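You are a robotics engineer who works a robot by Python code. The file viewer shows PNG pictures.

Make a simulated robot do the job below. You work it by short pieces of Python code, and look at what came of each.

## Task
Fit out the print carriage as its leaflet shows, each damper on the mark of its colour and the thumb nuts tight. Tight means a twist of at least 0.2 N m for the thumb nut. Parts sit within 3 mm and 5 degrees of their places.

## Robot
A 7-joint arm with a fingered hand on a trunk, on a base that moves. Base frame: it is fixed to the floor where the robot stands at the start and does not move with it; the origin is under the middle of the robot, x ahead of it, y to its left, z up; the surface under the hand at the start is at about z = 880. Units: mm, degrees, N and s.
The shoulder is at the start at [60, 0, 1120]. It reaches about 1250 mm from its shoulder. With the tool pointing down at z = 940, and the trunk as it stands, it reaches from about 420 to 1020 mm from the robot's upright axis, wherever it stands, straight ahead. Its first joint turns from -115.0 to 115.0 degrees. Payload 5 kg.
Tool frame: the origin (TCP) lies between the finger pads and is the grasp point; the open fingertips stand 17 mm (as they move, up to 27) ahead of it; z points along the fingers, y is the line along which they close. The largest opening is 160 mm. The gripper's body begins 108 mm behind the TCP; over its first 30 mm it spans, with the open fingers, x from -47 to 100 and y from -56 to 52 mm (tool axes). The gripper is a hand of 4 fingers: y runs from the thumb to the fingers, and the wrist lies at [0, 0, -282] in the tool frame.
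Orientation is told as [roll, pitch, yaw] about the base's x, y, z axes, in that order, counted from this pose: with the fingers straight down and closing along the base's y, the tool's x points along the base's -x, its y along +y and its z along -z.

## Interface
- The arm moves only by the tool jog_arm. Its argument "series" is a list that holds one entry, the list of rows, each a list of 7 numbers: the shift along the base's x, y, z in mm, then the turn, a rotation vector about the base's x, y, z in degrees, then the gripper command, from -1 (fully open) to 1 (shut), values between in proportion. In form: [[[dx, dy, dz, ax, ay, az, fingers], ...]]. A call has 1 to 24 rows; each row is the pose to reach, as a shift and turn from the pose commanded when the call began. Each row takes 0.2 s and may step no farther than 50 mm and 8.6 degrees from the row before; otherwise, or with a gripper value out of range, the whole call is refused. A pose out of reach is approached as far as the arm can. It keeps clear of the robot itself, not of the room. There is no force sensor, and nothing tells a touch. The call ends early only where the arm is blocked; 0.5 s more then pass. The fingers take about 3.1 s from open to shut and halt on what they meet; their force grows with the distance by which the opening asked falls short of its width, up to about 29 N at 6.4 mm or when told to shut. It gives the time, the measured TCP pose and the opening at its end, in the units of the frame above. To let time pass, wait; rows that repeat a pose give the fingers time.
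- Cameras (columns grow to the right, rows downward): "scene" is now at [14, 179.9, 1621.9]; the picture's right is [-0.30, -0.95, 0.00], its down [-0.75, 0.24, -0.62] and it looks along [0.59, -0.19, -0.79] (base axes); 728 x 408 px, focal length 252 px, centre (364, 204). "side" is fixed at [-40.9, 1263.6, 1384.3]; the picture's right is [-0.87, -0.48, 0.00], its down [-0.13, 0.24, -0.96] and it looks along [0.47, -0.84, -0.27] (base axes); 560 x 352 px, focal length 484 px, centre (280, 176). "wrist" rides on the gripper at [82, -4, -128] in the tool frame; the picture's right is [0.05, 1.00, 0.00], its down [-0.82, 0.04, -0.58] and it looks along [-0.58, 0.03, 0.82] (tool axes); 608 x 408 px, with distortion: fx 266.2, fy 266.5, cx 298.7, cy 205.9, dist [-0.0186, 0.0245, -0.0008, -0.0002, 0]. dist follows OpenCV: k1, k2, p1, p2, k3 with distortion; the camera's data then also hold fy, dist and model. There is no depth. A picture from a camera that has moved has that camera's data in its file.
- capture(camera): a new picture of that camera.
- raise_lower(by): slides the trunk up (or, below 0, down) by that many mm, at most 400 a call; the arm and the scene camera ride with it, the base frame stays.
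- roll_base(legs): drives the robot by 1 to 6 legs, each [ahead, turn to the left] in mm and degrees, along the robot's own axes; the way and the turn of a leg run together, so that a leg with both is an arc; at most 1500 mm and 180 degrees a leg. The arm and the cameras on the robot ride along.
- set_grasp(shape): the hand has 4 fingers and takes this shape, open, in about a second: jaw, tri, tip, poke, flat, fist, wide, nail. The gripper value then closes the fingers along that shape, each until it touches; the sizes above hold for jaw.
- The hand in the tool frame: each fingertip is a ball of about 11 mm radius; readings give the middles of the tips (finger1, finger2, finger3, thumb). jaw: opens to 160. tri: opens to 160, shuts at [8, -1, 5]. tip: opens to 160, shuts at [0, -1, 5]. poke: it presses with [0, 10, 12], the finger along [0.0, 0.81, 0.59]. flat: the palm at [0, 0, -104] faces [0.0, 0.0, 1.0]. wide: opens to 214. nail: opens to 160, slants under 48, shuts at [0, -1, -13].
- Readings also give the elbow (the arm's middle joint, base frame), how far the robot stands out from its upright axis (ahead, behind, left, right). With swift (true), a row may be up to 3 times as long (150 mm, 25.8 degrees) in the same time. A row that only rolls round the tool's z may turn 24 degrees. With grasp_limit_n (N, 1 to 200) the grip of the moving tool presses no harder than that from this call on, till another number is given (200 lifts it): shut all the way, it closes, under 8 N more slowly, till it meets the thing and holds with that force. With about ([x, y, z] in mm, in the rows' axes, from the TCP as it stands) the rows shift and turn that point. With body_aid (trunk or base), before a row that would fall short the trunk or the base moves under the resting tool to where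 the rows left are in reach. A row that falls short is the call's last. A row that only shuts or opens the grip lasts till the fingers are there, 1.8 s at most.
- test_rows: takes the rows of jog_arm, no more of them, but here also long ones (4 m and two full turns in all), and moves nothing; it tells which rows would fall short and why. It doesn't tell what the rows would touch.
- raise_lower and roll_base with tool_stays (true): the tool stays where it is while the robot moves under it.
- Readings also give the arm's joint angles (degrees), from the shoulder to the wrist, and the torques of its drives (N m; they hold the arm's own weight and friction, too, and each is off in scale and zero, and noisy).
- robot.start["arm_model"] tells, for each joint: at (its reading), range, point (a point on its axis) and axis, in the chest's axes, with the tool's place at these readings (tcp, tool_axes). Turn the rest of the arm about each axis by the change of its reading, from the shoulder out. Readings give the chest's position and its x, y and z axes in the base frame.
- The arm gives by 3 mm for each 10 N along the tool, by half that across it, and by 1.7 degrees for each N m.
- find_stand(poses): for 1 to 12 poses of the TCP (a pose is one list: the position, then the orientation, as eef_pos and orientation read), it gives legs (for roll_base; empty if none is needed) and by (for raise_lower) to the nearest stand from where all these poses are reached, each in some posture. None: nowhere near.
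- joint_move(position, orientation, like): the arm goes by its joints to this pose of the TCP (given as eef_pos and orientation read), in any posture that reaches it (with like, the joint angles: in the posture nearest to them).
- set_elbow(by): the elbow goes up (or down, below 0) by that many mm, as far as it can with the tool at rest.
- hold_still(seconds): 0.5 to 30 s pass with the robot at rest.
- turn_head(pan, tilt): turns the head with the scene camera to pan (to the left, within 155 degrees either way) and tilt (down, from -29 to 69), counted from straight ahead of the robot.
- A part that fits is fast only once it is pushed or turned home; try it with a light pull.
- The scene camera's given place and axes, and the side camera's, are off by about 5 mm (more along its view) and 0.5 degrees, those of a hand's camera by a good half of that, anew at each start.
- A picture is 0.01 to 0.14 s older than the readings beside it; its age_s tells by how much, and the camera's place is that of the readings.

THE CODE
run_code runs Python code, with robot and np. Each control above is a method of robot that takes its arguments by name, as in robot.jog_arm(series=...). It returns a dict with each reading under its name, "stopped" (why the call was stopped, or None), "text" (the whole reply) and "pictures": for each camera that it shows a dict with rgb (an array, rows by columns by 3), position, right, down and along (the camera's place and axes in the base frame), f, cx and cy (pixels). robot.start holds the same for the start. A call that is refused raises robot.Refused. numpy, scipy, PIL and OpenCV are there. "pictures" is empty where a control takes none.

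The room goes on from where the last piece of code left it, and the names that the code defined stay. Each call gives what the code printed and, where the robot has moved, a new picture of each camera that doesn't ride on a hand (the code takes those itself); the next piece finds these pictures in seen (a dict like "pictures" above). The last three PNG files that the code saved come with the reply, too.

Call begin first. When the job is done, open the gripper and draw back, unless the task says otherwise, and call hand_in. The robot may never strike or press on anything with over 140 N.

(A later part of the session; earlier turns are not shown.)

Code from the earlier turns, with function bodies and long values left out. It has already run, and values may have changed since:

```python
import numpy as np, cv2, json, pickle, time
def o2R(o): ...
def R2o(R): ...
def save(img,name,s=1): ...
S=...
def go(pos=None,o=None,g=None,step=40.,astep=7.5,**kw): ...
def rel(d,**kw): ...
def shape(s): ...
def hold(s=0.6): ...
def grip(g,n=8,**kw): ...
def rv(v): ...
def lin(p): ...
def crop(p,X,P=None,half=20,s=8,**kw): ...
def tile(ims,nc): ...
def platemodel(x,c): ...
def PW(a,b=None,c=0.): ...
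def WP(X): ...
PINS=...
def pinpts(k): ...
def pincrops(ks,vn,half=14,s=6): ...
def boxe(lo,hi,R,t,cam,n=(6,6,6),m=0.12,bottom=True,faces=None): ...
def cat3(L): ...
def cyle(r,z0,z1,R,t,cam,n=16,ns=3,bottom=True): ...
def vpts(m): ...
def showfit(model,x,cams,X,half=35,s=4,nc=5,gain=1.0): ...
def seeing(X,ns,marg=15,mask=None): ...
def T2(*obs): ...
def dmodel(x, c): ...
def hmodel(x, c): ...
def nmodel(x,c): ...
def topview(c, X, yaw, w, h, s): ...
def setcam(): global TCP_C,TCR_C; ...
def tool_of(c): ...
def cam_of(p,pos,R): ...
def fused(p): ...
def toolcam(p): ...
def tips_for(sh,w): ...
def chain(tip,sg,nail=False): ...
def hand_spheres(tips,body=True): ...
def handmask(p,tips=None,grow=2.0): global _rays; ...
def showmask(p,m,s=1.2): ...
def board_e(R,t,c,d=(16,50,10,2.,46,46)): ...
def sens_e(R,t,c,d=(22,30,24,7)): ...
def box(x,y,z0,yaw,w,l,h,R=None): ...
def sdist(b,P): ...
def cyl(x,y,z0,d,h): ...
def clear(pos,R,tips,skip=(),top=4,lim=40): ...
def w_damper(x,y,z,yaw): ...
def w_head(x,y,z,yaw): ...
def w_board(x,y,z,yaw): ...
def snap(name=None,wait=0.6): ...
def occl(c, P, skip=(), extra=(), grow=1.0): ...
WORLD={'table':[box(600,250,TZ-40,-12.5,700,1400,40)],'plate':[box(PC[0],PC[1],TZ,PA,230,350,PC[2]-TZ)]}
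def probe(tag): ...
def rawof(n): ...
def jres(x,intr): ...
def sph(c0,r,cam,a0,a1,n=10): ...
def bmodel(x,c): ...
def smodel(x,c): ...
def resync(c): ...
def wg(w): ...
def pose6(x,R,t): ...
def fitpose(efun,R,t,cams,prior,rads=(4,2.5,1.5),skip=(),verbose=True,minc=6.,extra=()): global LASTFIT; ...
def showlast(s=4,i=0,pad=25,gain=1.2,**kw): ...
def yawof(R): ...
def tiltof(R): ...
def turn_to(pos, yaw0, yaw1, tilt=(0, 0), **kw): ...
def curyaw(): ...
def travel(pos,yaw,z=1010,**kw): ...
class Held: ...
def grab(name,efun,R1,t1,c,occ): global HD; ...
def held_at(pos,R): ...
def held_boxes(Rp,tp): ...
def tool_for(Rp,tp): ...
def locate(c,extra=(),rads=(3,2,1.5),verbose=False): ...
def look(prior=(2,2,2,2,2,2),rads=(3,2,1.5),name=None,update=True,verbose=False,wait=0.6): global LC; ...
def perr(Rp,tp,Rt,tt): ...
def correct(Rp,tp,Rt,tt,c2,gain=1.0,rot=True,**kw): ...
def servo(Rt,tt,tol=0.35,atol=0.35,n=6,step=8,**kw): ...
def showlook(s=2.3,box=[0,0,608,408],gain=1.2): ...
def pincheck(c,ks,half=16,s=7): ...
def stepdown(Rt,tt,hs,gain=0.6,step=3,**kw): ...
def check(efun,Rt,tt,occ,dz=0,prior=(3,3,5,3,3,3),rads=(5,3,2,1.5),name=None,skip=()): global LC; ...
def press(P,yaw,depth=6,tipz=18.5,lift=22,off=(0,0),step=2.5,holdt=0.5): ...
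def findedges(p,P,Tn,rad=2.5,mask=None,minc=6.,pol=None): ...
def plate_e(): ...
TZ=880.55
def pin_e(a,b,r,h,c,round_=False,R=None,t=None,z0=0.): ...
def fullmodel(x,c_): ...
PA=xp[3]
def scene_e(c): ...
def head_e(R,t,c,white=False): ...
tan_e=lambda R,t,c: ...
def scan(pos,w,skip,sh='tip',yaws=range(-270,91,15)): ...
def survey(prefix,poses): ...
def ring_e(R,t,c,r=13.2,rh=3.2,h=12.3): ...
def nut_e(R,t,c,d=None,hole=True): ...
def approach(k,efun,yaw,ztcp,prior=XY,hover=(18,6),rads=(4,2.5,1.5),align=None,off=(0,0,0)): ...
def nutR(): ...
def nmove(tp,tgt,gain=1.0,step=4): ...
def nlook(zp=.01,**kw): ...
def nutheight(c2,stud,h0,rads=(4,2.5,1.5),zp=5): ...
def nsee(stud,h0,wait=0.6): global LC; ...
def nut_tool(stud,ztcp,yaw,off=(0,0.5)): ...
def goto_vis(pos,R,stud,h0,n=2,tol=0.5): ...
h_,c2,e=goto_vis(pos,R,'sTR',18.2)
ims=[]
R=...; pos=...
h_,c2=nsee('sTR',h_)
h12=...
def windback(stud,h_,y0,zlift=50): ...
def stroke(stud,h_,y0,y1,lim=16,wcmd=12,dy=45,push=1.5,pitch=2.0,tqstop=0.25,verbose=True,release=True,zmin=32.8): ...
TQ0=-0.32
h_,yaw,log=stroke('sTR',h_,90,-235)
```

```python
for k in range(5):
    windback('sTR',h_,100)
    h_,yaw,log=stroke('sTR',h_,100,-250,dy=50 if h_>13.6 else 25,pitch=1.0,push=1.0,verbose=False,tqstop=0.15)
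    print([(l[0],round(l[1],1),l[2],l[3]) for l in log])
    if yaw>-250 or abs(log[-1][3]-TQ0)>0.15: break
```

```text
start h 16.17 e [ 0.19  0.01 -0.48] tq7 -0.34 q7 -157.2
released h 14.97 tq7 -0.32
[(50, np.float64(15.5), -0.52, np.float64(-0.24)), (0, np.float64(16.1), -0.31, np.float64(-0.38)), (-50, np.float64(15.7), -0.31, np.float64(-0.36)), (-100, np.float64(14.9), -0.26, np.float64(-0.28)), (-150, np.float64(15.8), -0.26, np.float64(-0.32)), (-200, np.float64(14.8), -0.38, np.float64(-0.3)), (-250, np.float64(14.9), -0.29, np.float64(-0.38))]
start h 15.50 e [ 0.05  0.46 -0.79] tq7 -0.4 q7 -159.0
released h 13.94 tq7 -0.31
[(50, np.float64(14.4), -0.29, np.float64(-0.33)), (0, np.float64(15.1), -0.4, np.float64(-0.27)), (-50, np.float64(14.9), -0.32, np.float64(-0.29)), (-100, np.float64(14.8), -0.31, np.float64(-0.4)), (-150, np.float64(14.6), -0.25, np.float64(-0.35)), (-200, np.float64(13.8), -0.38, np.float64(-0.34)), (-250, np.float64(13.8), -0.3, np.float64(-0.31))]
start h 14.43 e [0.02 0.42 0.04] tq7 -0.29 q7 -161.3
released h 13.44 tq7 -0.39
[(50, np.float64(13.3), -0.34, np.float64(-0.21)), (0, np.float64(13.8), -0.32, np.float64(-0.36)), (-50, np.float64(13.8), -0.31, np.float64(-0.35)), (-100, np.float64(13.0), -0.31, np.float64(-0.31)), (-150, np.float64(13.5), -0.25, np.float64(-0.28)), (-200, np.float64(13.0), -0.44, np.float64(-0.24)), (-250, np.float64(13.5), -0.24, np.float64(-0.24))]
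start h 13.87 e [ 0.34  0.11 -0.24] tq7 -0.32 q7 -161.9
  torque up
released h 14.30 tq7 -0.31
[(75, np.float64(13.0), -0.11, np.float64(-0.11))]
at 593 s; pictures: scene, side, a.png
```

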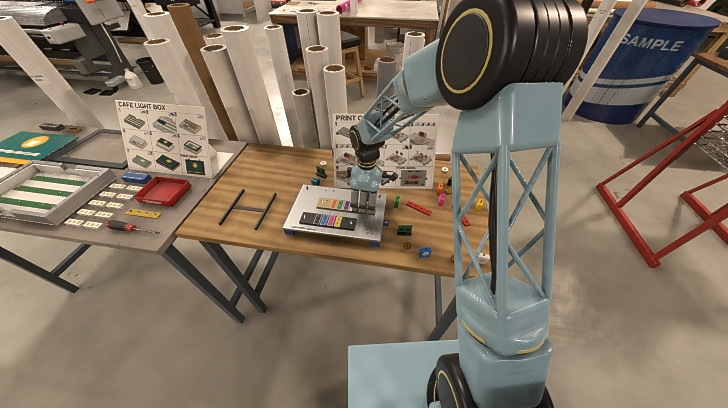

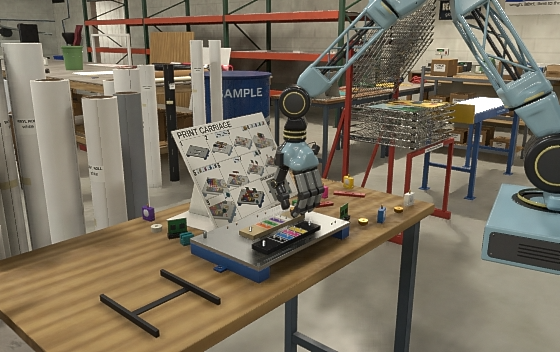

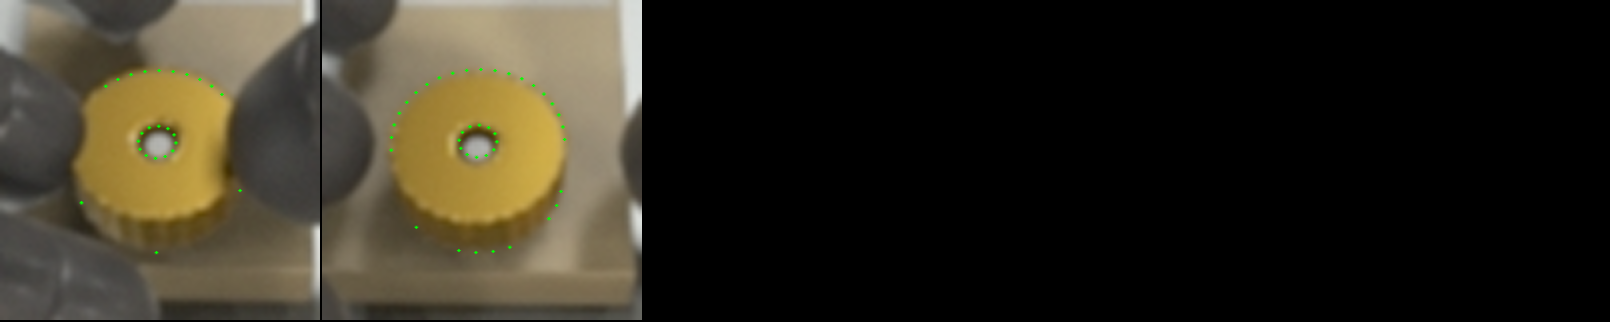

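```python
h13=r'''
def tq7(n=6):
    v=[]
    for i in range(n): v.append(hold(0.5)['joint torques'][6])
    return float(np.mean(v))
def tighten(stud,h_,y0,lim=29,wcmd=10,dy=5,target=0.45,maxturn=90,z=33.0):
    pos,R=nut_tool(stud,z,y0,off=(0,1)); go(pos,R,step=8)
    h_,c2,e=goto_vis(pos,R,stud,h_); resync(c2); base=tq7(10); print('base',round(base,3),'h',round(h_,2))
    grip(wg(wcmd),3,grasp_limit_n=lim); yaw=y0; best=0; ims=[]; hist=[]
    while yaw>y0-maxturn:
        pos,R=nut_tool(stud,z-0.3,yaw,off=(0,2.6)); r=go(pos,R,astep=2.5); t=tq7(5)-base
        h_,c2=nsee(stud,h_,wait=0); p,Rm=tool_of(c2); hist.append(t)
        print(' ',yaw,'twist %.2f'%t,'h %.2f'%h_,'nut in tool',Rm.T@(PW(*PINS[stud][:2],h_)-p),'yawlag %.2f'%((R2o(Rm)[2]-yaw+180)%360-180),S.last['fingertips'][1],S.last['fingertips'][3],S.last['gripper_width'])
        ims.append(crop(c2,PW(*PINS[stud][:2],h_+8),None,40,4,gain=1.3))
        if t>target or (len(hist)>5 and t>0.25 and max(hist[-3:])<max(hist[:-3])+0.015): break
        yaw-=dy
    grip(wg(36),3); print('after release',round(tq7(5)-base,3)); h_,c2=nsee(stud,h_); ims.append(crop(c2,PW(*PINS[stud][:2],h_+8),None,40,4,gain=1.3))
    save(tile(ims,5),'a.png'); return h_,yaw,max(hist)
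'''
open('h13.py','w').write(h13); exec(h13)
h_,yaw,best=tighten('sTR',13.3,75)
```

```text
base -0.324 h 14.16
  75 twist 0.04 h 12.99 nut in tool [ 0.82  3.79 23.94] yawlag 0.20 [-0.1, 23.7, 8.8] [0.1, -9.6, -1.6] 13.6
  70 twist 0.16 h 12.88 nut in tool [ 1.65  3.64 24.1 ] yawlag 0.66 [0.6, 23.9, 7.5] [1.0, -9.4, -1.3] 13.8
  65 twist 0.08 h 15.02 nut in tool [ 2.67  2.84 22.35] yawlag 0.28 [0.2, 21.4, 6.3] [0.2, -9.3, -0.4] 14.2
  60 twist 0.13 h 15.08 nut in tool [ 3.03  1.9  23.58] yawlag 0.28 [0.2, 20.7, 8.2] [-0.5, -11.1, 1.4] 10.7
  55 twist 0.09 h 15.27 nut in tool [ 3.28  1.9  23.64] yawlag 0.38 [0.2, 20.7, 8.2] [-0.5, -11.1, 1.4] 11.0
  50 twist 0.11 h 14.18 nut in tool [ 2.77  1.77 25.09] yawlag 0.43 [0.2, 20.7, 8.2] [-0.5, -11.1, 1.4] 10.5
  45 twist 0.13 h 13.77 nut in tool [ 2.4   1.69 25.31] yawlag 0.54 [0.2, 20.7, 8.2] [0.6, -11.0, 1.0] 11.7
  40 twist 0.15 h 14.35 nut in tool [ 2.54  1.6  25.09] yawlag 0.54 [0.2, 20.7, 8.2] [0.2, -10.6, 0.9] 10.8
  35 twist 0.15 h 13.72 nut in tool [ 1.55  1.83 25.83] yawlag 0.36 [0.2, 20.7, 8.2] [0.2, -10.6, 0.9] 11.0
  30 twist 0.14 h 14.33 nut in tool [ 2.17  1.71 25.5 ] yawlag 0.55 [0.2, 20.7, 8.2] [0.2, -10.6, 0.9] 11.1
  25 twist 0.09 h 14.37 nut in tool [ 2.29  2.04 25.39] yawlag 0.26 [0.2, 20.7, 8.2] [0.2, -10.6, 0.9] 11.0
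  20 twist 0.09 h 14.41 nut in tool [ 2.9   2.01 25.32] yawlag 0.27 [0.8, 21.4, 6.9] [0.2, -10.6, 0.9] 11.0
  15 twist 0.13 h 14.78 nut in tool [ 3.57  2.25 24.79] yawlag 0.68 [-0.2, 20.2, 7.0] [0.2, -10.6, 0.9] 11.0
  10 twist 0.16 h 15.07 nut in tool [ 3.78  2.36 24.39] yawlag 0.52 [-0.2, 20.2, 7.0] [0.2, -10.6, 0.9] 11.0
  5 twist 0.06 h 14.45 nut in tool [ 2.77  1.86 25.18] yawlag 0.43 [-0.2, 20.2, 7.0] [0.2, -10.6, 0.9] 10.9
  0 twist 0.12 h 14.37 nut in tool [ 2.57  1.17 25.26] yawlag 0.43 [-0.3, 19.4, 7.4] [0.2, -10.6, 0.9] 10.9
  -5 twist 0.11 h 13.83 nut in tool [ 1.82  1.22 25.93] yawlag 0.50 [-0.3, 19.4, 7.4] [0.2, -10.6, 0.9] 11.0
  -10 twist 0.19 h 13.88 nut in tool [ 1.85  1.3  25.99] yawlag 0.68 [0.1, 20.4, 7.3] [0.2, -10.6, 0.9] 10.9
after release 0.004
at 667 s; pictures: scene, side, a.png
```

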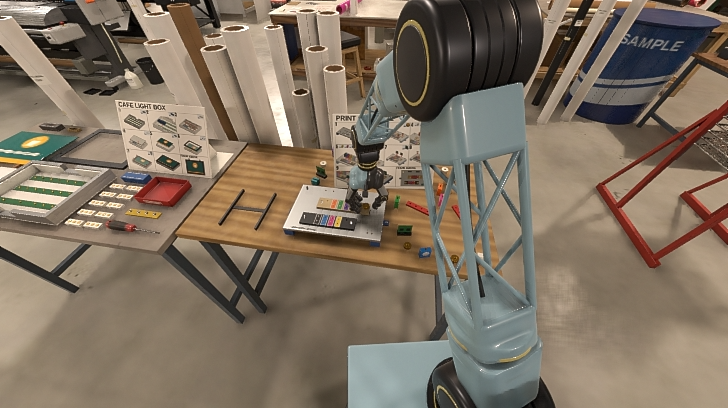

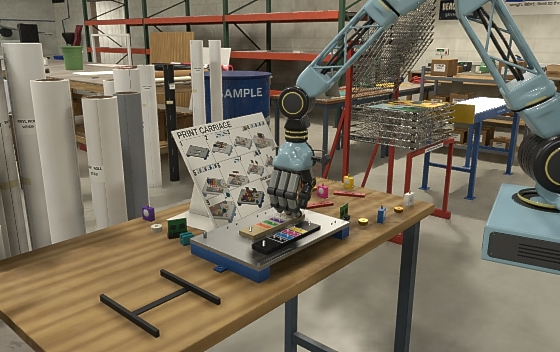

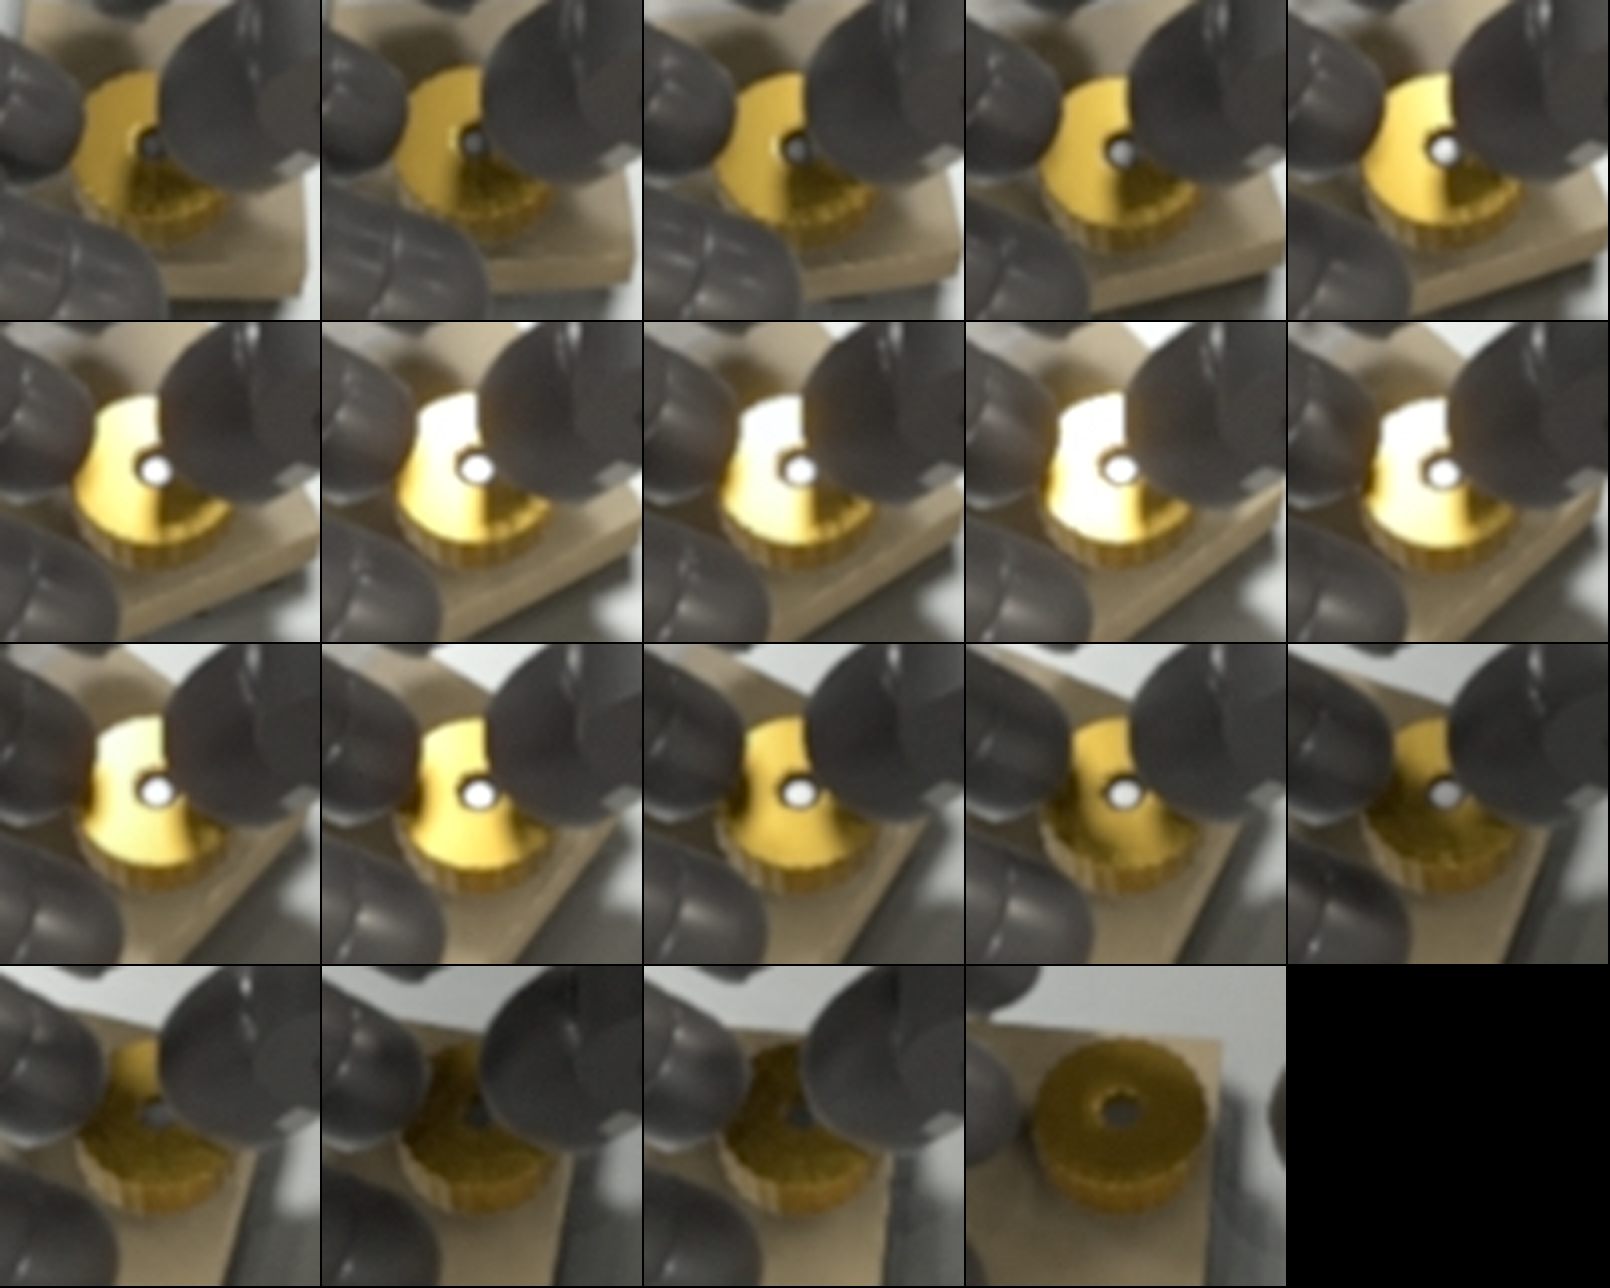

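```python
h13=r'''
def tq7(n=6):
    v=[]
    for i in range(n): v.append(hold(0.5)['joint torques'][6])
    return float(np.mean(v))
def tpose(stud,yaw,roll,z,oy):
    R=o2R([roll,0,yaw]); return PW(*PINS[stud][:2],z)-R@[0,oy,5],R
def tighten(stud,h_,y0,roll=6,z=24.4,lim=20,wcmd=16,dy=4,target=0.42,maxturn=40,oy=(0.3,0.3),wopen=36):
    pos,R=tpose(stud,y0,roll,z,oy[0]); print('clear',clear(pos,R,tips_for(S.last['shape'],wopen),skip=['pin_'+stud,'nut_'+stud]))
    go(pos+[0,0,20],R,step=15); h_,c2=nsee(stud,h_); resync(c2); go(pos+[0,0,3],R,step=6)
    h_,c2,e=goto_vis(pos,R,stud,h_,n=3); resync(c2); base=tq7(10); print('base',round(base,3),'h',round(h_,2),'e',e,'tq',c2['tq'])
    grip(wg(wcmd),3,grasp_limit_n=lim); yaw=y0; best=0; ims=[]; hist=[]
    while yaw>=y0-maxturn:
        pos,R=tpose(stud,yaw,roll,z,oy[1]); r=go(pos,R,astep=2.5); t=tq7(6)-base
        c=snap(wait=0); c2=locate(c); p,Rm=tool_of(c2); hist.append(t)
        print(' ',round(yaw,1),'twist %.2f'%t,'err',Rm.T@(p-pos),'yawlag %.2f'%((R2o(Rm)[2]-yaw+180)%360-180),S.last['fingertips'][1],S.last['fingertips'][3],S.last['gripper_width'],c2['tq'][4:6])
        ims.append(crop(c2,PW(*PINS[stud][:2],20),None,40,4,gain=1.3))
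        if t>target or r['stopped'] or S.last['fingertips'][3][1]>-16: break
        yaw-=dy
    print(S.last['fingertips'])
    grip(wg(wopen),3); print('after release',round(tq7(5)-base,3)); h_,c2=nsee(stud,h_); ims.append(crop(c2,PW(*PINS[stud][:2],20),None,40,4,gain=1.3))
    save(tile(ims,5),'a.png'); return h_,yaw,max(hist)
'''
open('h13.py','w').write(h13); exec(h13)
rel([0,0,50],step=10); shape('tip'); grip(wg(36),3)
h_,yaw,best=tighten('sTR',13.3,PA+15)
```

```text
clear [(3.3, 'tan', 1), (10.7, 'plate', 3), (27.5, 'blk', 0)]
base -0.323 h 13.6 e [ 0.57 -0.16  0.26] tq [ -1.58 -32.43  -0.79 -12.5    0.66  -0.1   -0.23]
  2.8 twist -0.05 err [-0.58 -0.1   0.68] yawlag 0.17 [-0.2, 20.4, 5.3] [-0.6, -21.6, 3.2] 22.1 [0.51 0.62]
  -1.2 twist 0.07 err [-0.4  -0.11  0.66] yawlag 0.55 [-0.2, 20.4, 5.3] [-0.6, -21.6, 3.2] 22.1 [0.76 0.97]
  -5.2 twist 0.17 err [ 0.04 -0.11  0.8 ] yawlag 0.62 [-0.2, 20.4, 5.3] [-0.6, -21.6, 3.2] 22.1 [0.93 1.12]
  -9.2 twist 0.26 err [ 0.81 -0.4   0.61] yawlag 0.67 [-0.2, 20.4, 5.3] [-0.6, -21.6, 3.2] 22.1 [0.71 0.78]
  -13.2 twist 0.37 err [ 0.73 -0.28  0.57] yawlag 1.05 [-0.2, 20.4, 5.3] [-0.6, -21.6, 3.2] 22.2 [ 0.92 -0.09]
  -17.2 twist 0.27 err [ 0.4  -0.24  0.61] yawlag 0.93 [-0.2, 20.4, 5.3] [-0.6, -21.6, 3.2] 21.8 [ 1.02 -0.63]
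  -21.2 twist 0.35 err [ 0.51 -0.11  0.27] yawlag 0.84 [-0.2, 20.4, 5.3] [-0.6, -21.6, 3.2] 21.8 [ 1.03 -0.67]
  -25.2 twist 0.35 err [ 0.23 -0.24  0.31] yawlag 0.99 [-0.2, 20.4, 5.3] [-0.6, -21.6, 3.2] 22.0 [ 1.05 -0.63]
  -29.2 twist 0.37 err [ 0.39 -0.08  0.13] yawlag 1.09 [0.0, 20.5, 5.8] [-0.6, -21.6, 3.2] 21.9 [ 1.03 -0.73]
  -33.2 twist 0.38 err [ 0.53 -0.11  0.1 ] yawlag 1.09 [0.0, 20.5, 5.8] [-0.6, -22.8, 4.2] 21.9 [ 1.03 -0.81]
  -37.2 twist 0.40 err [ 0.78 -0.21 -0.02] yawlag 0.91 [0.1, 21.1, 6.0] [-0.4, -23.3, 4.0] 21.9 [ 0.96 -0.89]
[[30.0, 95.0, 3.6], [0.1, 21.1, 6.0], [-29.8, 93.5, 4.2], [-0.4, -23.3, 4.0]]
after release -0.001
at 732 s; pictures: scene, side, a.png
```

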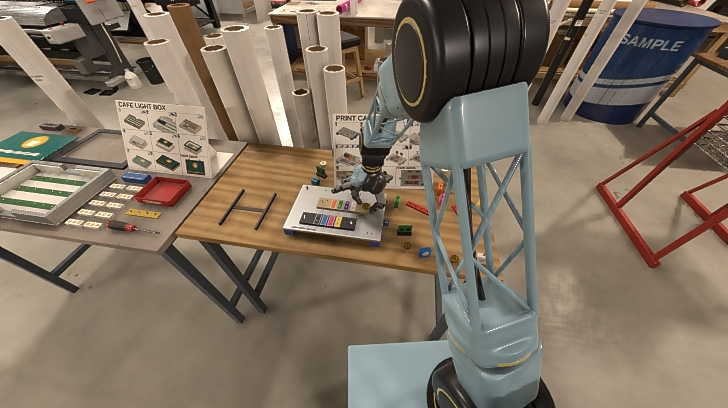

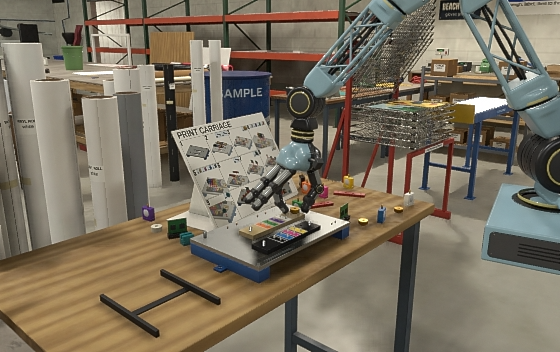

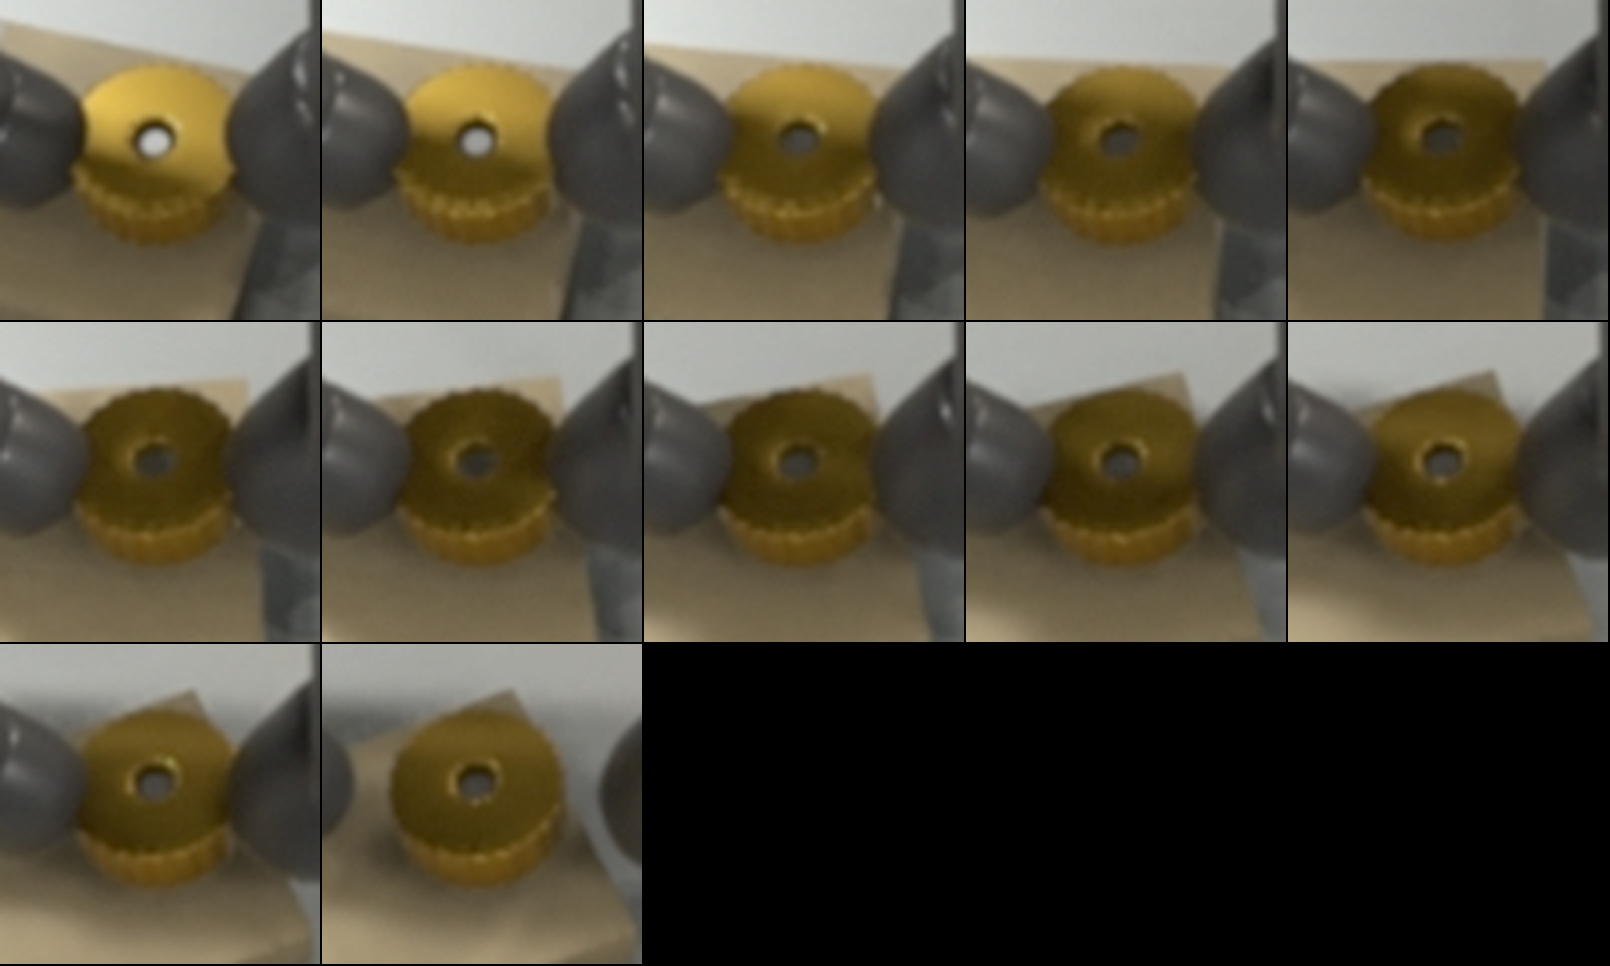

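```python
WORLD['nut_sTR']=[cyl(*PW(17,-105,12.5),26,14)]
rel([0,0,50],step=10)
h14=r'''
def configs(sh,wo,wc):
    L=[tips_for(sh,wo),tips_for(sh,wc)]
    if sh=='tip':
        for y,z in ((110,-3),(92,6)):
            t=tips_for(sh,wc); t[0,1:]=y,z; t[2,1:]=y,z; L.append(t)
    if sh=='jaw':
        t=tips_for(sh,wc); t[0,1:]=8,3; t[2,1:]=8,3; L.append(t)
    return L
def cl_all(pos,R,sh,wo,wc,skip):
    return min([(clear(np.array(pos,float),R,t,skip=skip,top=1) or [(40,'',0)])[0] for t in configs(sh,wo,wc)])
def scan2(pos,sh,wo,wc,skip,yaws=range(-265,95,5),roll=0,pitch=0,thr=5):
    o=[(y,*cl_all(pos,o2R([0,0,y])@rv([roll,0,0])@rv([0,pitch,0]),sh,wo,wc,skip)[:2]) for y in yaws]
    return [q for q in o if q[1]>thr] or sorted(o,key=lambda q:-q[1])[:5]
'''
open('h14.py','w').write(h14); exec(h14)
for k in ('n2','n3','n4'):
    t=WORLD[k][0]['t']
    for sh in ('tip','jaw'): print(k,sh,scan2([t[0],t[1],TZ+19.5],sh,35,22,(k,'table')))
for k in ('sTL','sKL','sKR'): print(k,scan2(PW(*PINS[k][:2],18+19),'tip',36,22,('pin_'+k,),yaws=range(-255,95,15),thr=4))
```

```text
n2 tip [(-185, 7.9, 'blue'), (-180, 11.2, 'blue'), (-175, 13.8, 'blue'), (-170, 17.4, 'blue'), (-165, 21.8, 'blue'), (-160, 25.5, 'bd1'), (-155, 22.5, 'bd1'), (-150, 19.6, 'bd1'), (-145, 16.5, 'bd1'), (-140, 13.5, 'bd1'), (-135, 8.8, 'bd1'), (30, 12.7, 'plate'), (35, 15.8, 'bd1'), (40, 11.6, 'bd1'), (45, 7.5, 'bd1')]
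n2 jaw [(-5, 7.2, 'bd1'), (0, 8.7, 'bd1'), (5, 9.6, 'bd1'), (10, 10.8, 'bd1'), (15, 12.2, 'bd1'), (20, 13.8, 'bd1'), (25, 15.6, 'bd1'), (30, 14.2, 'blue'), (35, 11.7, 'blue'), (40, 9.2, 'blue'), (45, 7.0, 'blue')]
n3 tip [(-80, 3.5, 'leaflet'), (-265, 1.2, 'black'), (-85, -0.5, 'black'), (-135, -0.6, 'pink'), (-140, -0.9, 'orange')]
n3 jaw [(-250, 1.9, 'orange'), (-245, 1.7, 'orange'), (-255, -0.2, 'orange'), (-240, -0.9, 'orange'), (-260, -2.2, 'orange')]
n4 tip [(-265, 40, ''), (-260, 40, ''), (-255, 40, ''), (-250, 40, ''), (-245, 40, ''), (-240, 34.2, 'white'), (-235, 27.6, 'white'), (-230, 20.5, 'white'), (-225, 12.5, 'white'), (-155, 5.3, 'white'), (-150, 12.8, 'white'), (-145, 18.9, 'white'), (-140, 24.1, 'white'), (-135, 29.0, 'white'), (-130, 31.0, 'r2'), (-125, 36.0, 'r2'), (-120, 39.7, 'r2'), (-115, 33.2, 'r2'), (-110, 29.7, 'r2'), (-105, 29.8, 'r2'), (-100, 33.5, 'r2'), (-95, 40, ''), (-90, 40, ''), (-85, 40, ''), (-80, 40, ''), (-75, 40, ''), (-70, 35.0, 'blue'), (-65, 28.4, 'blue'), (-60, 21.6, 'blue'), (-55, 15.1, 'blue'), (-50, 8.2, 'blue'), (20, 6.8, 'blue'), (25, 15.3, 'blue'), (30, 22.8, 'white'), (35, 26.5, 'white'), (40, 30.2, 'white'), (45, 33.9, 'white'), (50, 37.7, 'white'), (55, 40, ''), (60, 40, ''), (65, 40, ''), (70, 40, ''), (75, 40, ''), (80, 40, ''), (85, 40, ''), (90, 40, '')]
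n4 jaw [(-265, 21.9, 'white'), (-260, 19.6, 'white'), (-255, 17.0, 'white'), (-250, 14.6, 'white'), (-245, 11.3, 'white'), (-240, 7.7, 'white'), (-180, 5.2, 'white'), (-175, 5.7, 'white'), (-130, 9.0, 'white'), (-125, 13.0, 'white'), (-120, 16.7, 'white'), (-115, 19.7, 'white'), (-110, 22.2, 'white'), (-105, 24.7, 'white'), (-100, 26.1, 'white'), (-95, 27.3, 'white'), (-90, 28.7, 'white'), (-85, 30.3, 'white'), (-80, 30.5, 'blue'), (-75, 26.3, 'blue'), (-70, 22.3, 'blue'), (-65, 18.9, 'blue'), (-60, 15.9, 'blue'), (-55, 13.2, 'blue'), (-50, 11.0, 'blue'), (-45, 9.3, 'blue'), (-40, 8.8, 'blue'), (-35, 9.9, 'blue'), (-30, 12.5, 'blue'), (-25, 11.7, 'white'), (-20, 9.5, 'white'), (-15, 8.1, 'white'), (-10, 7.7, 'white'), (-5, 8.2, 'white'), (0, 9.2, 'white'), (5, 10.4, 'white'), (10, 10.7, 'blue'), (15, 9.0, 'blue'), (20, 8.9, 'blue'), (25, 10.3, 'blue'), (30, 12.7, 'blue'), (35, 16.1, 'blue'), (40, 20.2, 'blue'), (45, 24.3, 'blue'), (50, 28.1, 'blue'), (55, 31.1, 'blue'), (60, 33.3, 'white'), (65, 31.1, 'white'), (70, 29.1, 'white'), (75, 27.4, 'white'), (80, 26.0, 'white'), (85, 25.0, 'white'), (90, 23.7, 'white')]
sTL [(-195, 7.1, 'tan'), (-150, 8.0, 'tan'), (-135, 8.0, 'tan'), (-120, 8.0, 'tan'), (-105, 8.0, 'tan'), (-90, 8.0, 'tan'), (-75, 6.1, 'pin_postL'), (-60, 8.0, 'tan'), (-45, 8.2, 'tan'), (-30, 7.4, 'pin_postL'), (-15, 8.7, 'tan'), (0, 8.8, 'tan'), (15, 8.4, 'tan'), (45, 6.7, 'pin_sKL')]
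sKL [(-255, 8.0, 'blk'), (-240, 8.0, 'blk'), (-225, 6.4, 'blk'), (-195, 7.1, 'blk'), (-135, 6.7, 'pin_sTL'), (-120, 4.7, 'pin_sTL'), (-90, 8.0, 'blk'), (-75, 8.0, 'blk'), (-60, 8.0, 'blk'), (-45, 8.2, 'blk'), (-30, 8.6, 'blk'), (-15, 8.7, 'blk'), (0, 8.8, 'blk'), (15, 8.4, 'blk'), (30, 8.0, 'blk'), (45, 8.0, 'blk'), (60, 8.0, 'blk'), (75, 8.0, 'blk'), (90, 8.0, 'blk')]
sKR [(-255, 8.0, 'blk'), (-240, 8.0, 'blk'), (-225, 8.2, 'blk'), (-210, 8.6, 'blk'), (-195, 8.7, 'blk'), (-180, 8.8, 'blk'), (-165, 7.6, 'nut_sTR'), (-15, 7.1, 'blk'), (30, 8.0, 'blk'), (45, 8.0, 'blk'), (60, 8.0, 'blk'), (75, 8.0, 'blk'), (90, 8.0, 'blk')]
at 734 s; pictures: scene, side
```

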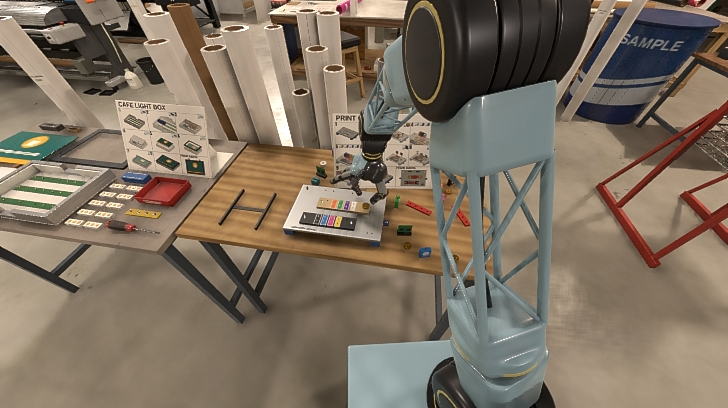

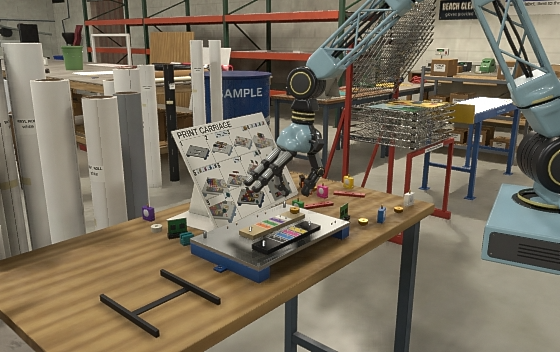

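```python
h15=r'''
def ensure(sh,w):
    if S.last['shape']!=sh: shape(sh)
    grip(wg(w),3)
def pick_ring(k,efun,yaw,D,wo,lim=12,dz=19.3,zh=935,occ_h=14):
    t=WORLD[k][0]['t']; travel([t[0],t[1],zh+25],yaw,z=1010); go([t[0],t[1],zh],step=12)
    Rt,tt,c=approach(k,efun,yaw,TZ+dz,hover=(8,))
    r=grip(wg(D-8),4,grasp_limit_n=lim); print('grip',r['gripper_width'],r['fingertips'])
    c=snap(); R1,t1=fitpose(efun,Rt,tt,[c],[3,3,.01,.01,.01,.01],skip=[k],verbose=False); a=crop(c,t1+[0,0,8],LASTFIT[0][1],50,5,gain=1.3)
    grab(k,efun,R1,t1,c,[cyl(0,0,0,D,occ_h)]); print('in hand',HD.t)
    rel([0,0,16],step=6); c=snap()
    R1,t1=fitpose(efun,*held_at(*tool_of(c)),[c],[2,2,.01,.01,.01,.01],skip=[],verbose=False); pos,R=tool_of(c); print('lifted',R.T@(t1-pos),S.last['gripper_width'])
    save(tile([a,crop(c,t1+[0,0,8],LASTFIT[0][1],50,5,gain=1.3)],2),'b.png')
def put_ring(stud,yaw,hs,htop=24):
    a,b=PINS[stud][:2]; T_=PW(a,b,0)
    travel(T_+[0,0,htop+16+HD.t[2]],yaw,z=1010,step=30)
    Rp,tp,c2=nlook(); print(WP(tp)-[a,b,0],HD.t); x0=HD.t.copy()
    for h_ in (htop+5,htop+2,htop+1.5):
        nmove(tp,T_+[0,0,h_],0.8,step=6); Rp,tp,c2=nlook(); print(h_,WP(tp)-[a,b,0],HD.t)
    for i in range(3):
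        if np.hypot(*(tp-T_)[:2])<0.6: break
        nmove(tp,T_+[0,0,htop+1.5],0.7,step=6); Rp,tp,c2=nlook(); print('again',WP(tp)-[a,b,0])
    lag0=(tool_of(c2)[0]-S.pos)[2]; x0=HD.t.copy()
    for h_ in hs:
        nmove(tp,T_+[0,0,h_],0.6,step=3); Rp,tp,c2=nlook(); lag=(tool_of(c2)[0]-S.pos)[2]-lag0; print(h_,WP(tp)-[a,b,0],HD.t,'lag %.1f'%lag,c2['tq'][[1,3]])
        if lag>2.2 or np.linalg.norm(HD.t-x0)>1.0: print('contact'); break
    save(crop(c2,tp+[0,0,8],LASTFIT[0][1],50,6,gain=1.3),'c.png'); return tp
'''
open('h15.py','w').write(h15); exec(h15)
pick_ring('n4',nut_e,-90,26,36)
tp=put_ring('sKR',75,(22.5,20.5,18.5,17))
```

```text
part in tool [-1.23  0.65 54.94] at [ 308.47 -121.72  880.55] 0.0 n 42
 part in tool [ 1.29 -0.08 25.85] at [ 307.55 -120.68  880.55] -0.0 n 43
 final part in tool [-1.02 -0.24 20.54] tcp z 901.0932707670353 lag [ 0.78 -0.25  1.24]
grip 23.0 [[30.2, 101.2, 2.0], [0.4, 20.8, 5.5], [-29.7, 102.8, 1.4], [0.3, -21.8, 4.1]]
in hand [-1.54  1.66 20.45]
lifted [-2.01  1.35 20.45] 23.0
[-0.65  1.7  40.03] [-1.38  1.67 20.45]
29 [-0.37  1.19 28.77] [-1.5   1.5  20.45]
26 [ 0.89  0.69 26.5 ] [-1.61  1.5  20.45]
25.5 [ 0.03 -0.19 25.77] [-1.61  1.5  20.45]
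22.5 [-0.38 -0.23 22.78] [-2.1   1.46 20.45] lag 0.3 [-29.33 -12.01]
20.5 [-0.4  -0.07 19.8 ] [-1.9   1.48 20.45] lag -0.4 [-29.77 -12.03]
18.5 [ 0.4   0.28 18.47] [-1.87  1.56 20.45] lag -0.4 [-30.37 -11.96]
17 [-0.02 -0.14 17.85] [-1.09  1.74 20.45] lag 0.4 [-29.09 -11.22]
at 762 s; pictures: scene, side, b.png, c.png
```

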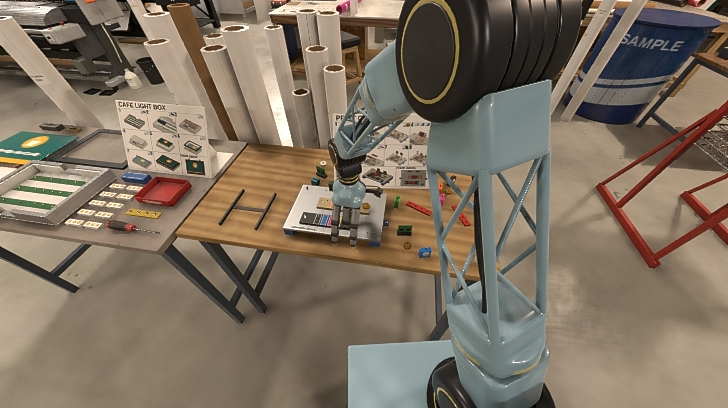

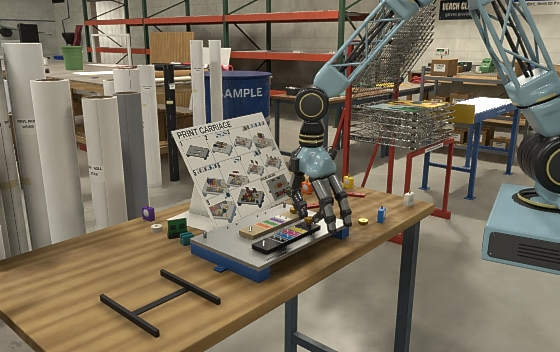

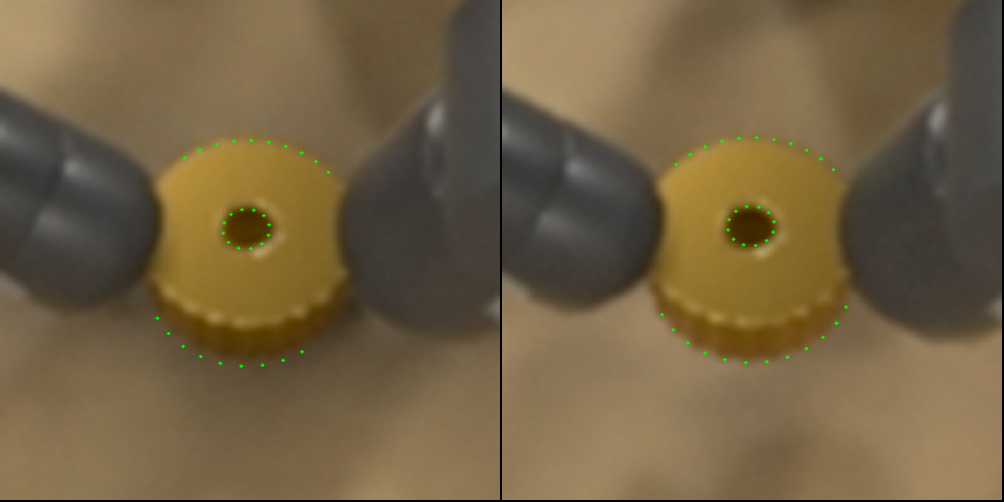

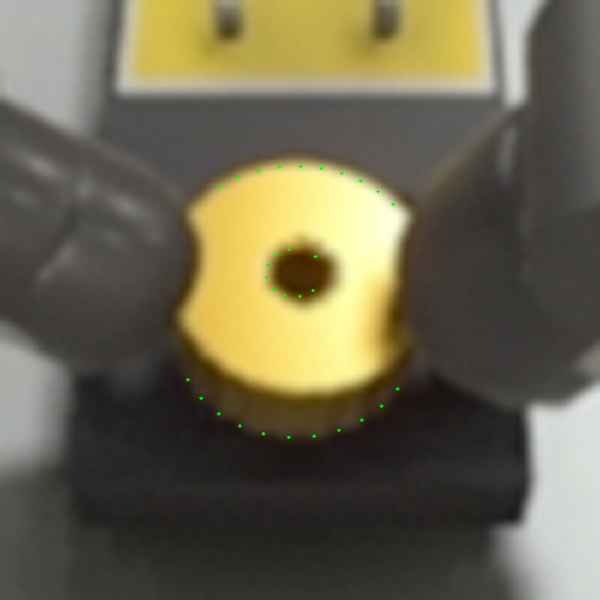

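```python
grip(wg(36),3); rel([0,0,45],step=10); ensure('jaw',36)
for k,(a,b) in (('tan',(17,-20)),('blk',(-65,20))):
    WORLD[k]=[box(*PW(a,b,0),PA,50,200,12.5)]
    WORLD[k+'_pins']=[cyl(*PW(a+dx,b+dy,12.5),4.2,7) for dx in (-10,10) for dy in (-37.5,-12.5,12.5,37.5)]
def jawscan(stud):
    sk=('pin_'+stud,'tan','blk','plate','nut_'+stud)
    t=tips_for('jaw',24); t[0,1:]=13,4; t[2,1:]=13,4
    closed=min((clear(*nut_tool(stud,32.5,y,(0,2.6)),t,skip=sk,top=1) or [(40,)])[0] for y in range(-260,110,10))
    op=[(y,(clear(*nut_tool(stud,32.5,y,(0,2)),tips_for('jaw',36),skip=sk,top=1) or [(40,)])[0][0]) for y in (-270,-260,-250,-240,-230,-220,-210,-200,50,60,70,80,90,100,110)]
    print(stud,'closed',closed,'open',op)
for s_ in ('sKR','sTL','sKL'): jawscan(s_)
def run_down(stud,y0,y1,h_=18.2,nmax=7,lim=15):
    tot=0
    for k in range(nmax):
        windback(stud,h_,y0)
        h_,yaw,log=stroke(stud,h_,y0,y1,lim=lim,dy=60 if tot<1300 else 30,pitch=1.0,push=1.0 if k else 2.0,verbose=False,tqstop=0.13); tot+=y0-yaw
        print(tot,[(l[0],round(float(l[1]),1),round(float(l[2]+l[3])/2-TQ0,2)) for l in log])
        if yaw>y1 or abs((log[-1][2]+log[-1][3])/2-TQ0)>0.13: break
    return h_,tot
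h_,tot=run_down('sKR',100,-250)
```

```text
sKR closed (6.2, 'blk_pins', 0) open [(-270, 19.9), (-260, 20.8), (-250, 21.7), (-240, 17.1), (-230, 12.1), (-220, 8.0), (-210, 5.5), (-200, 5.3), (50, -1.2), (60, 1.4), (70, 6.8), (80, 13.2), (90, 19.9), (100, 20.8), (110, 21.7)]
sTL closed (6.2, 'tan_pins', 0) open [(-270, 4.2), (-260, -0.2), (-250, -1.0), (-240, 1.1), (-230, -1.3), (-220, 0.3), (-210, 4.2), (-200, 7.4), (50, 16.1), (60, 18.3), (70, 16.9), (80, 10.3), (90, 4.2), (100, -0.2), (110, -1.0)]
sKL closed (6.2, 'blk_pins', 0) open [(-270, 4.2), (-260, -0.2), (-250, -1.0), (-240, 1.1), (-230, -1.3), (-220, 0.3), (-210, 4.2), (-200, 7.4), (50, 24.9), (60, 23.6), (70, 16.9), (80, 10.3), (90, 4.2), (100, -0.2), (110, -1.0)]
start h 17.54 e [-0.18  0.14 -0.1 ] tq7 -0.38 q7 -162.9
released h 16.04 tq7 -0.38
350 [(40, 16.8, 0.01), (-20, 17.3, 0.02), (-80, 17.7, 0.03), (-140, 17.4, 0.02), (-200, 16.7, 0.03), (-250, 15.9, 0.03)]
start h 16.59 e [ 0.03 -0.    0.45] tq7 -0.35 q7 -165.0
released h 15.12 tq7 -0.32
700 [(40, 15.4, 0.02), (-20, 16.6, 0.02), (-80, 16.8, -0.05), (-140, 16.3, -0.02), (-200, 15.7, -0.01), (-250, 15.0, -0.03)]
start h 15.54 e [ 0.09 -0.05  0.28] tq7 -0.36 q7 -164.4
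released h 14.27 tq7 -0.34
1050 [(40, 15.0, -0.05), (-20, 15.2, -0.05), (-80, 15.8, -0.05), (-140, 15.3, -0.08), (-200, 15.3, 0.0), (-250, 13.9, -0.02)]
start h 14.47 e [-0.49 -0.25 -0.23] tq7 -0.34 q7 -163.8
released h 13.30 tq7 -0.27
1400 [(40, 13.8, -0.07), (-20, 14.1, -0.02), (-80, 14.5, 0.02), (-140, 14.3, -0.03), (-200, 14.0, -0.03), (-250, 13.3, -0.07)]
start h 13.70 e [-0.23 -0.53 -0.45] tq7 -0.36 q7 -164.2
  torque up
released h 13.55 tq7 -0.34
1550 [(70, 12.8, -0.02), (40, 12.7, 0.01), (10, 13.3, 0.09), (-20, 13.1, 0.12), (-50, 13.2, 0.24)]
at 919 s; pictures: scene, side, a.png
```

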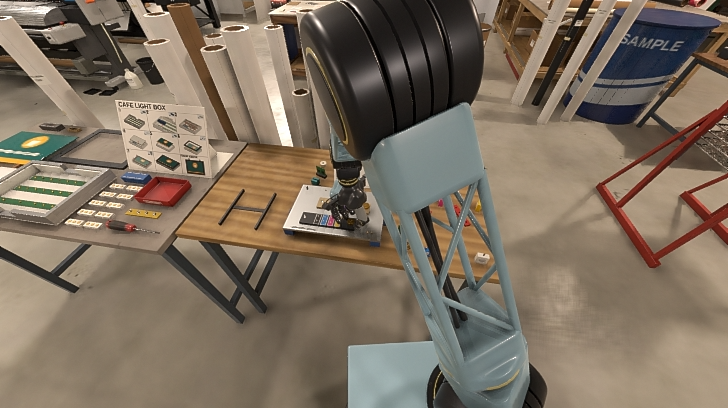

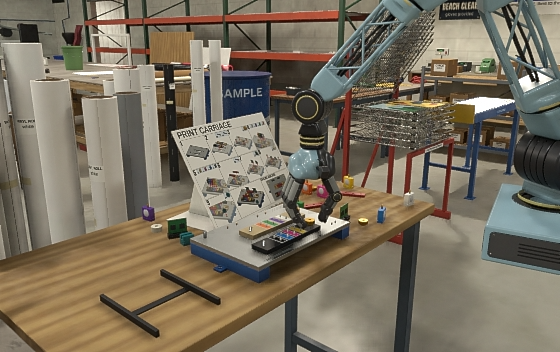

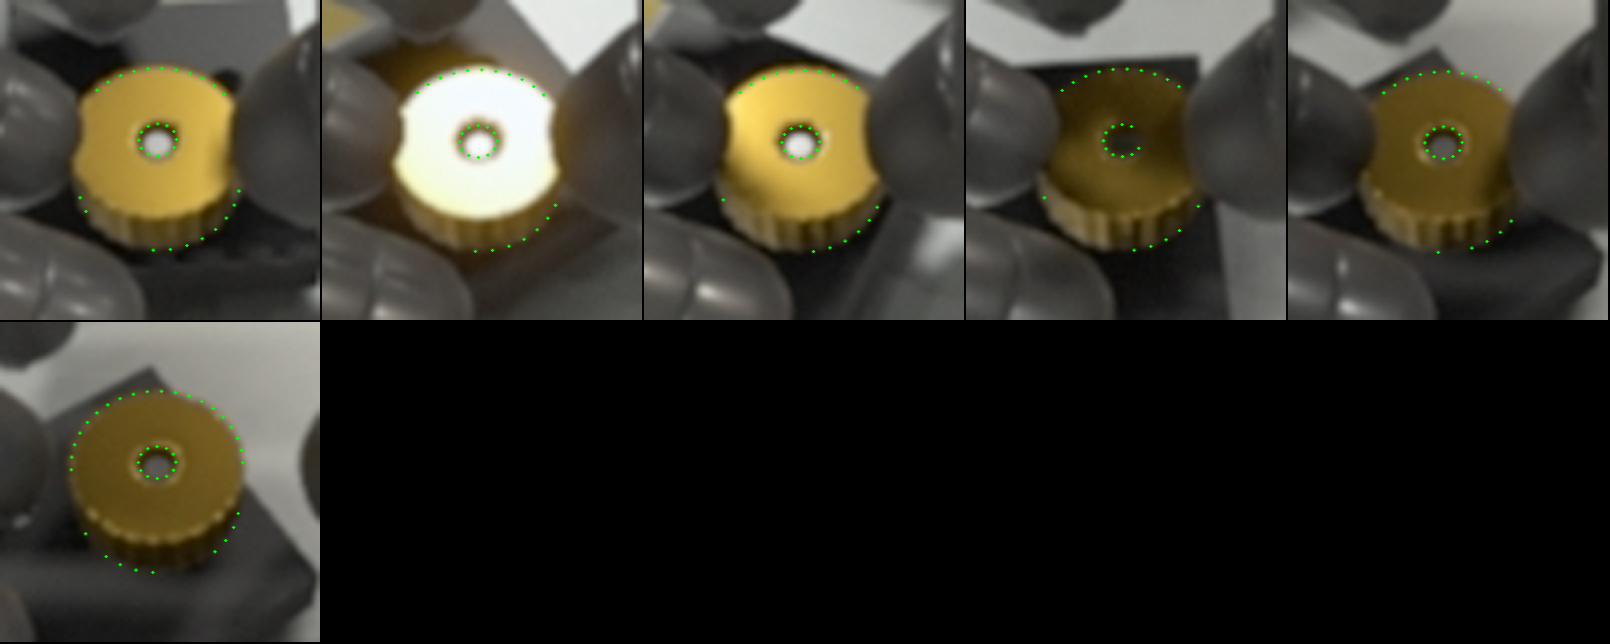

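```python
def sweepcheck(stud,y0,roll=6,z=24.4,span=40):
    return [(round(y),cl_all(*tpose(stud,y,roll,z,0.3),'tip',24,22,('pin_'+stud,'nut_'+stud,'plate','tan','blk'))[:2]) for y in np.arange(y0,y0-span-1,-10)]
print(sweepcheck('sKR',PA+15))
rel([0,0,50],step=10); ensure('tip',36)
h_,yaw,best=tighten('sKR',13.3,PA+15,dy=5)
```

```text
[(3, (2.8, 'blk_pins')), (-7, (6.1, 'blk_pins')), (-17, (6.1, 'blk_pins')), (-27, (2.8, 'blk_pins')), (-37, (2.5, 'blk_pins'))]
clear [(2.8, 'blk', 1), (7.1, 'blk_pins', 1), (10.7, 'plate', 3), (35.2, 'pin_s1', 3)]
base -0.328 h 13.06 e [ 0.27 -0.22  0.11] tq [ -1.19 -29.62  -2.62 -11.99   0.58  -0.19  -0.27]
  2.8 twist 0.04 err [-0.25 -0.08  0.67] yawlag -0.25 [0.1, 19.4, 4.8] [-0.2, -22.3, 2.6] 22.9 [ 0.73 -0.02]
  -2.2 twist 0.22 err [ 0.02 -0.06  0.7 ] yawlag 0.16 [0.1, 19.8, 6.2] [-0.2, -22.3, 2.6] 22.9 [1.07 0.6 ]
  -7.2 twist 0.21 err [-0.   -0.07  0.64] yawlag -0.02 [0.1, 19.8, 6.2] [-0.2, -22.3, 2.6] 23.0 [0.98 0.42]
  -12.2 twist 0.27 err [ 0.33 -0.04  0.66] yawlag -0.04 [0.1, 19.8, 6.2] [-0.2, -22.3, 2.6] 23.0 [1.07 0.62]
  -17.2 twist 0.27 err [ 0.31 -0.15  0.66] yawlag 0.16 [0.1, 19.8, 6.2] [-0.2, -22.3, 2.6] 23.0 [ 0.83 -0.09]
  -22.2 twist 0.29 err [ 0.24 -0.29  0.9 ] yawlag 0.32 [0.1, 19.8, 6.2] [-0.2, -22.3, 2.6] 22.9 [ 0.73 -0.35]
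  -27.2 twist 0.34 err [ 0.59 -0.31  0.65] yawlag 0.30 [0.0, 21.1, 5.4] [-0.2, -22.3, 2.6] 23.0 [0.9  0.58]
  -32.2 twist 0.29 err [ 0.57 -0.38  0.69] yawlag 0.31 [0.0, 21.1, 5.4] [-0.2, -22.3, 2.6] 23.0 [0.8  0.49]
  -37.2 twist 0.33 err [ 0.47 -0.65  0.93] yawlag 0.39 [0.0, 21.1, 5.4] [-0.2, -22.3, 2.6] 23.1 [0.43 0.49]
[[30.0, 95.6, 4.5], [0.0, 21.1, 5.4], [-30.1, 94.6, 4.4], [-0.2, -22.3, 2.6]]
after release 0.008
at 977 s; pictures: scene, side, a.png
```

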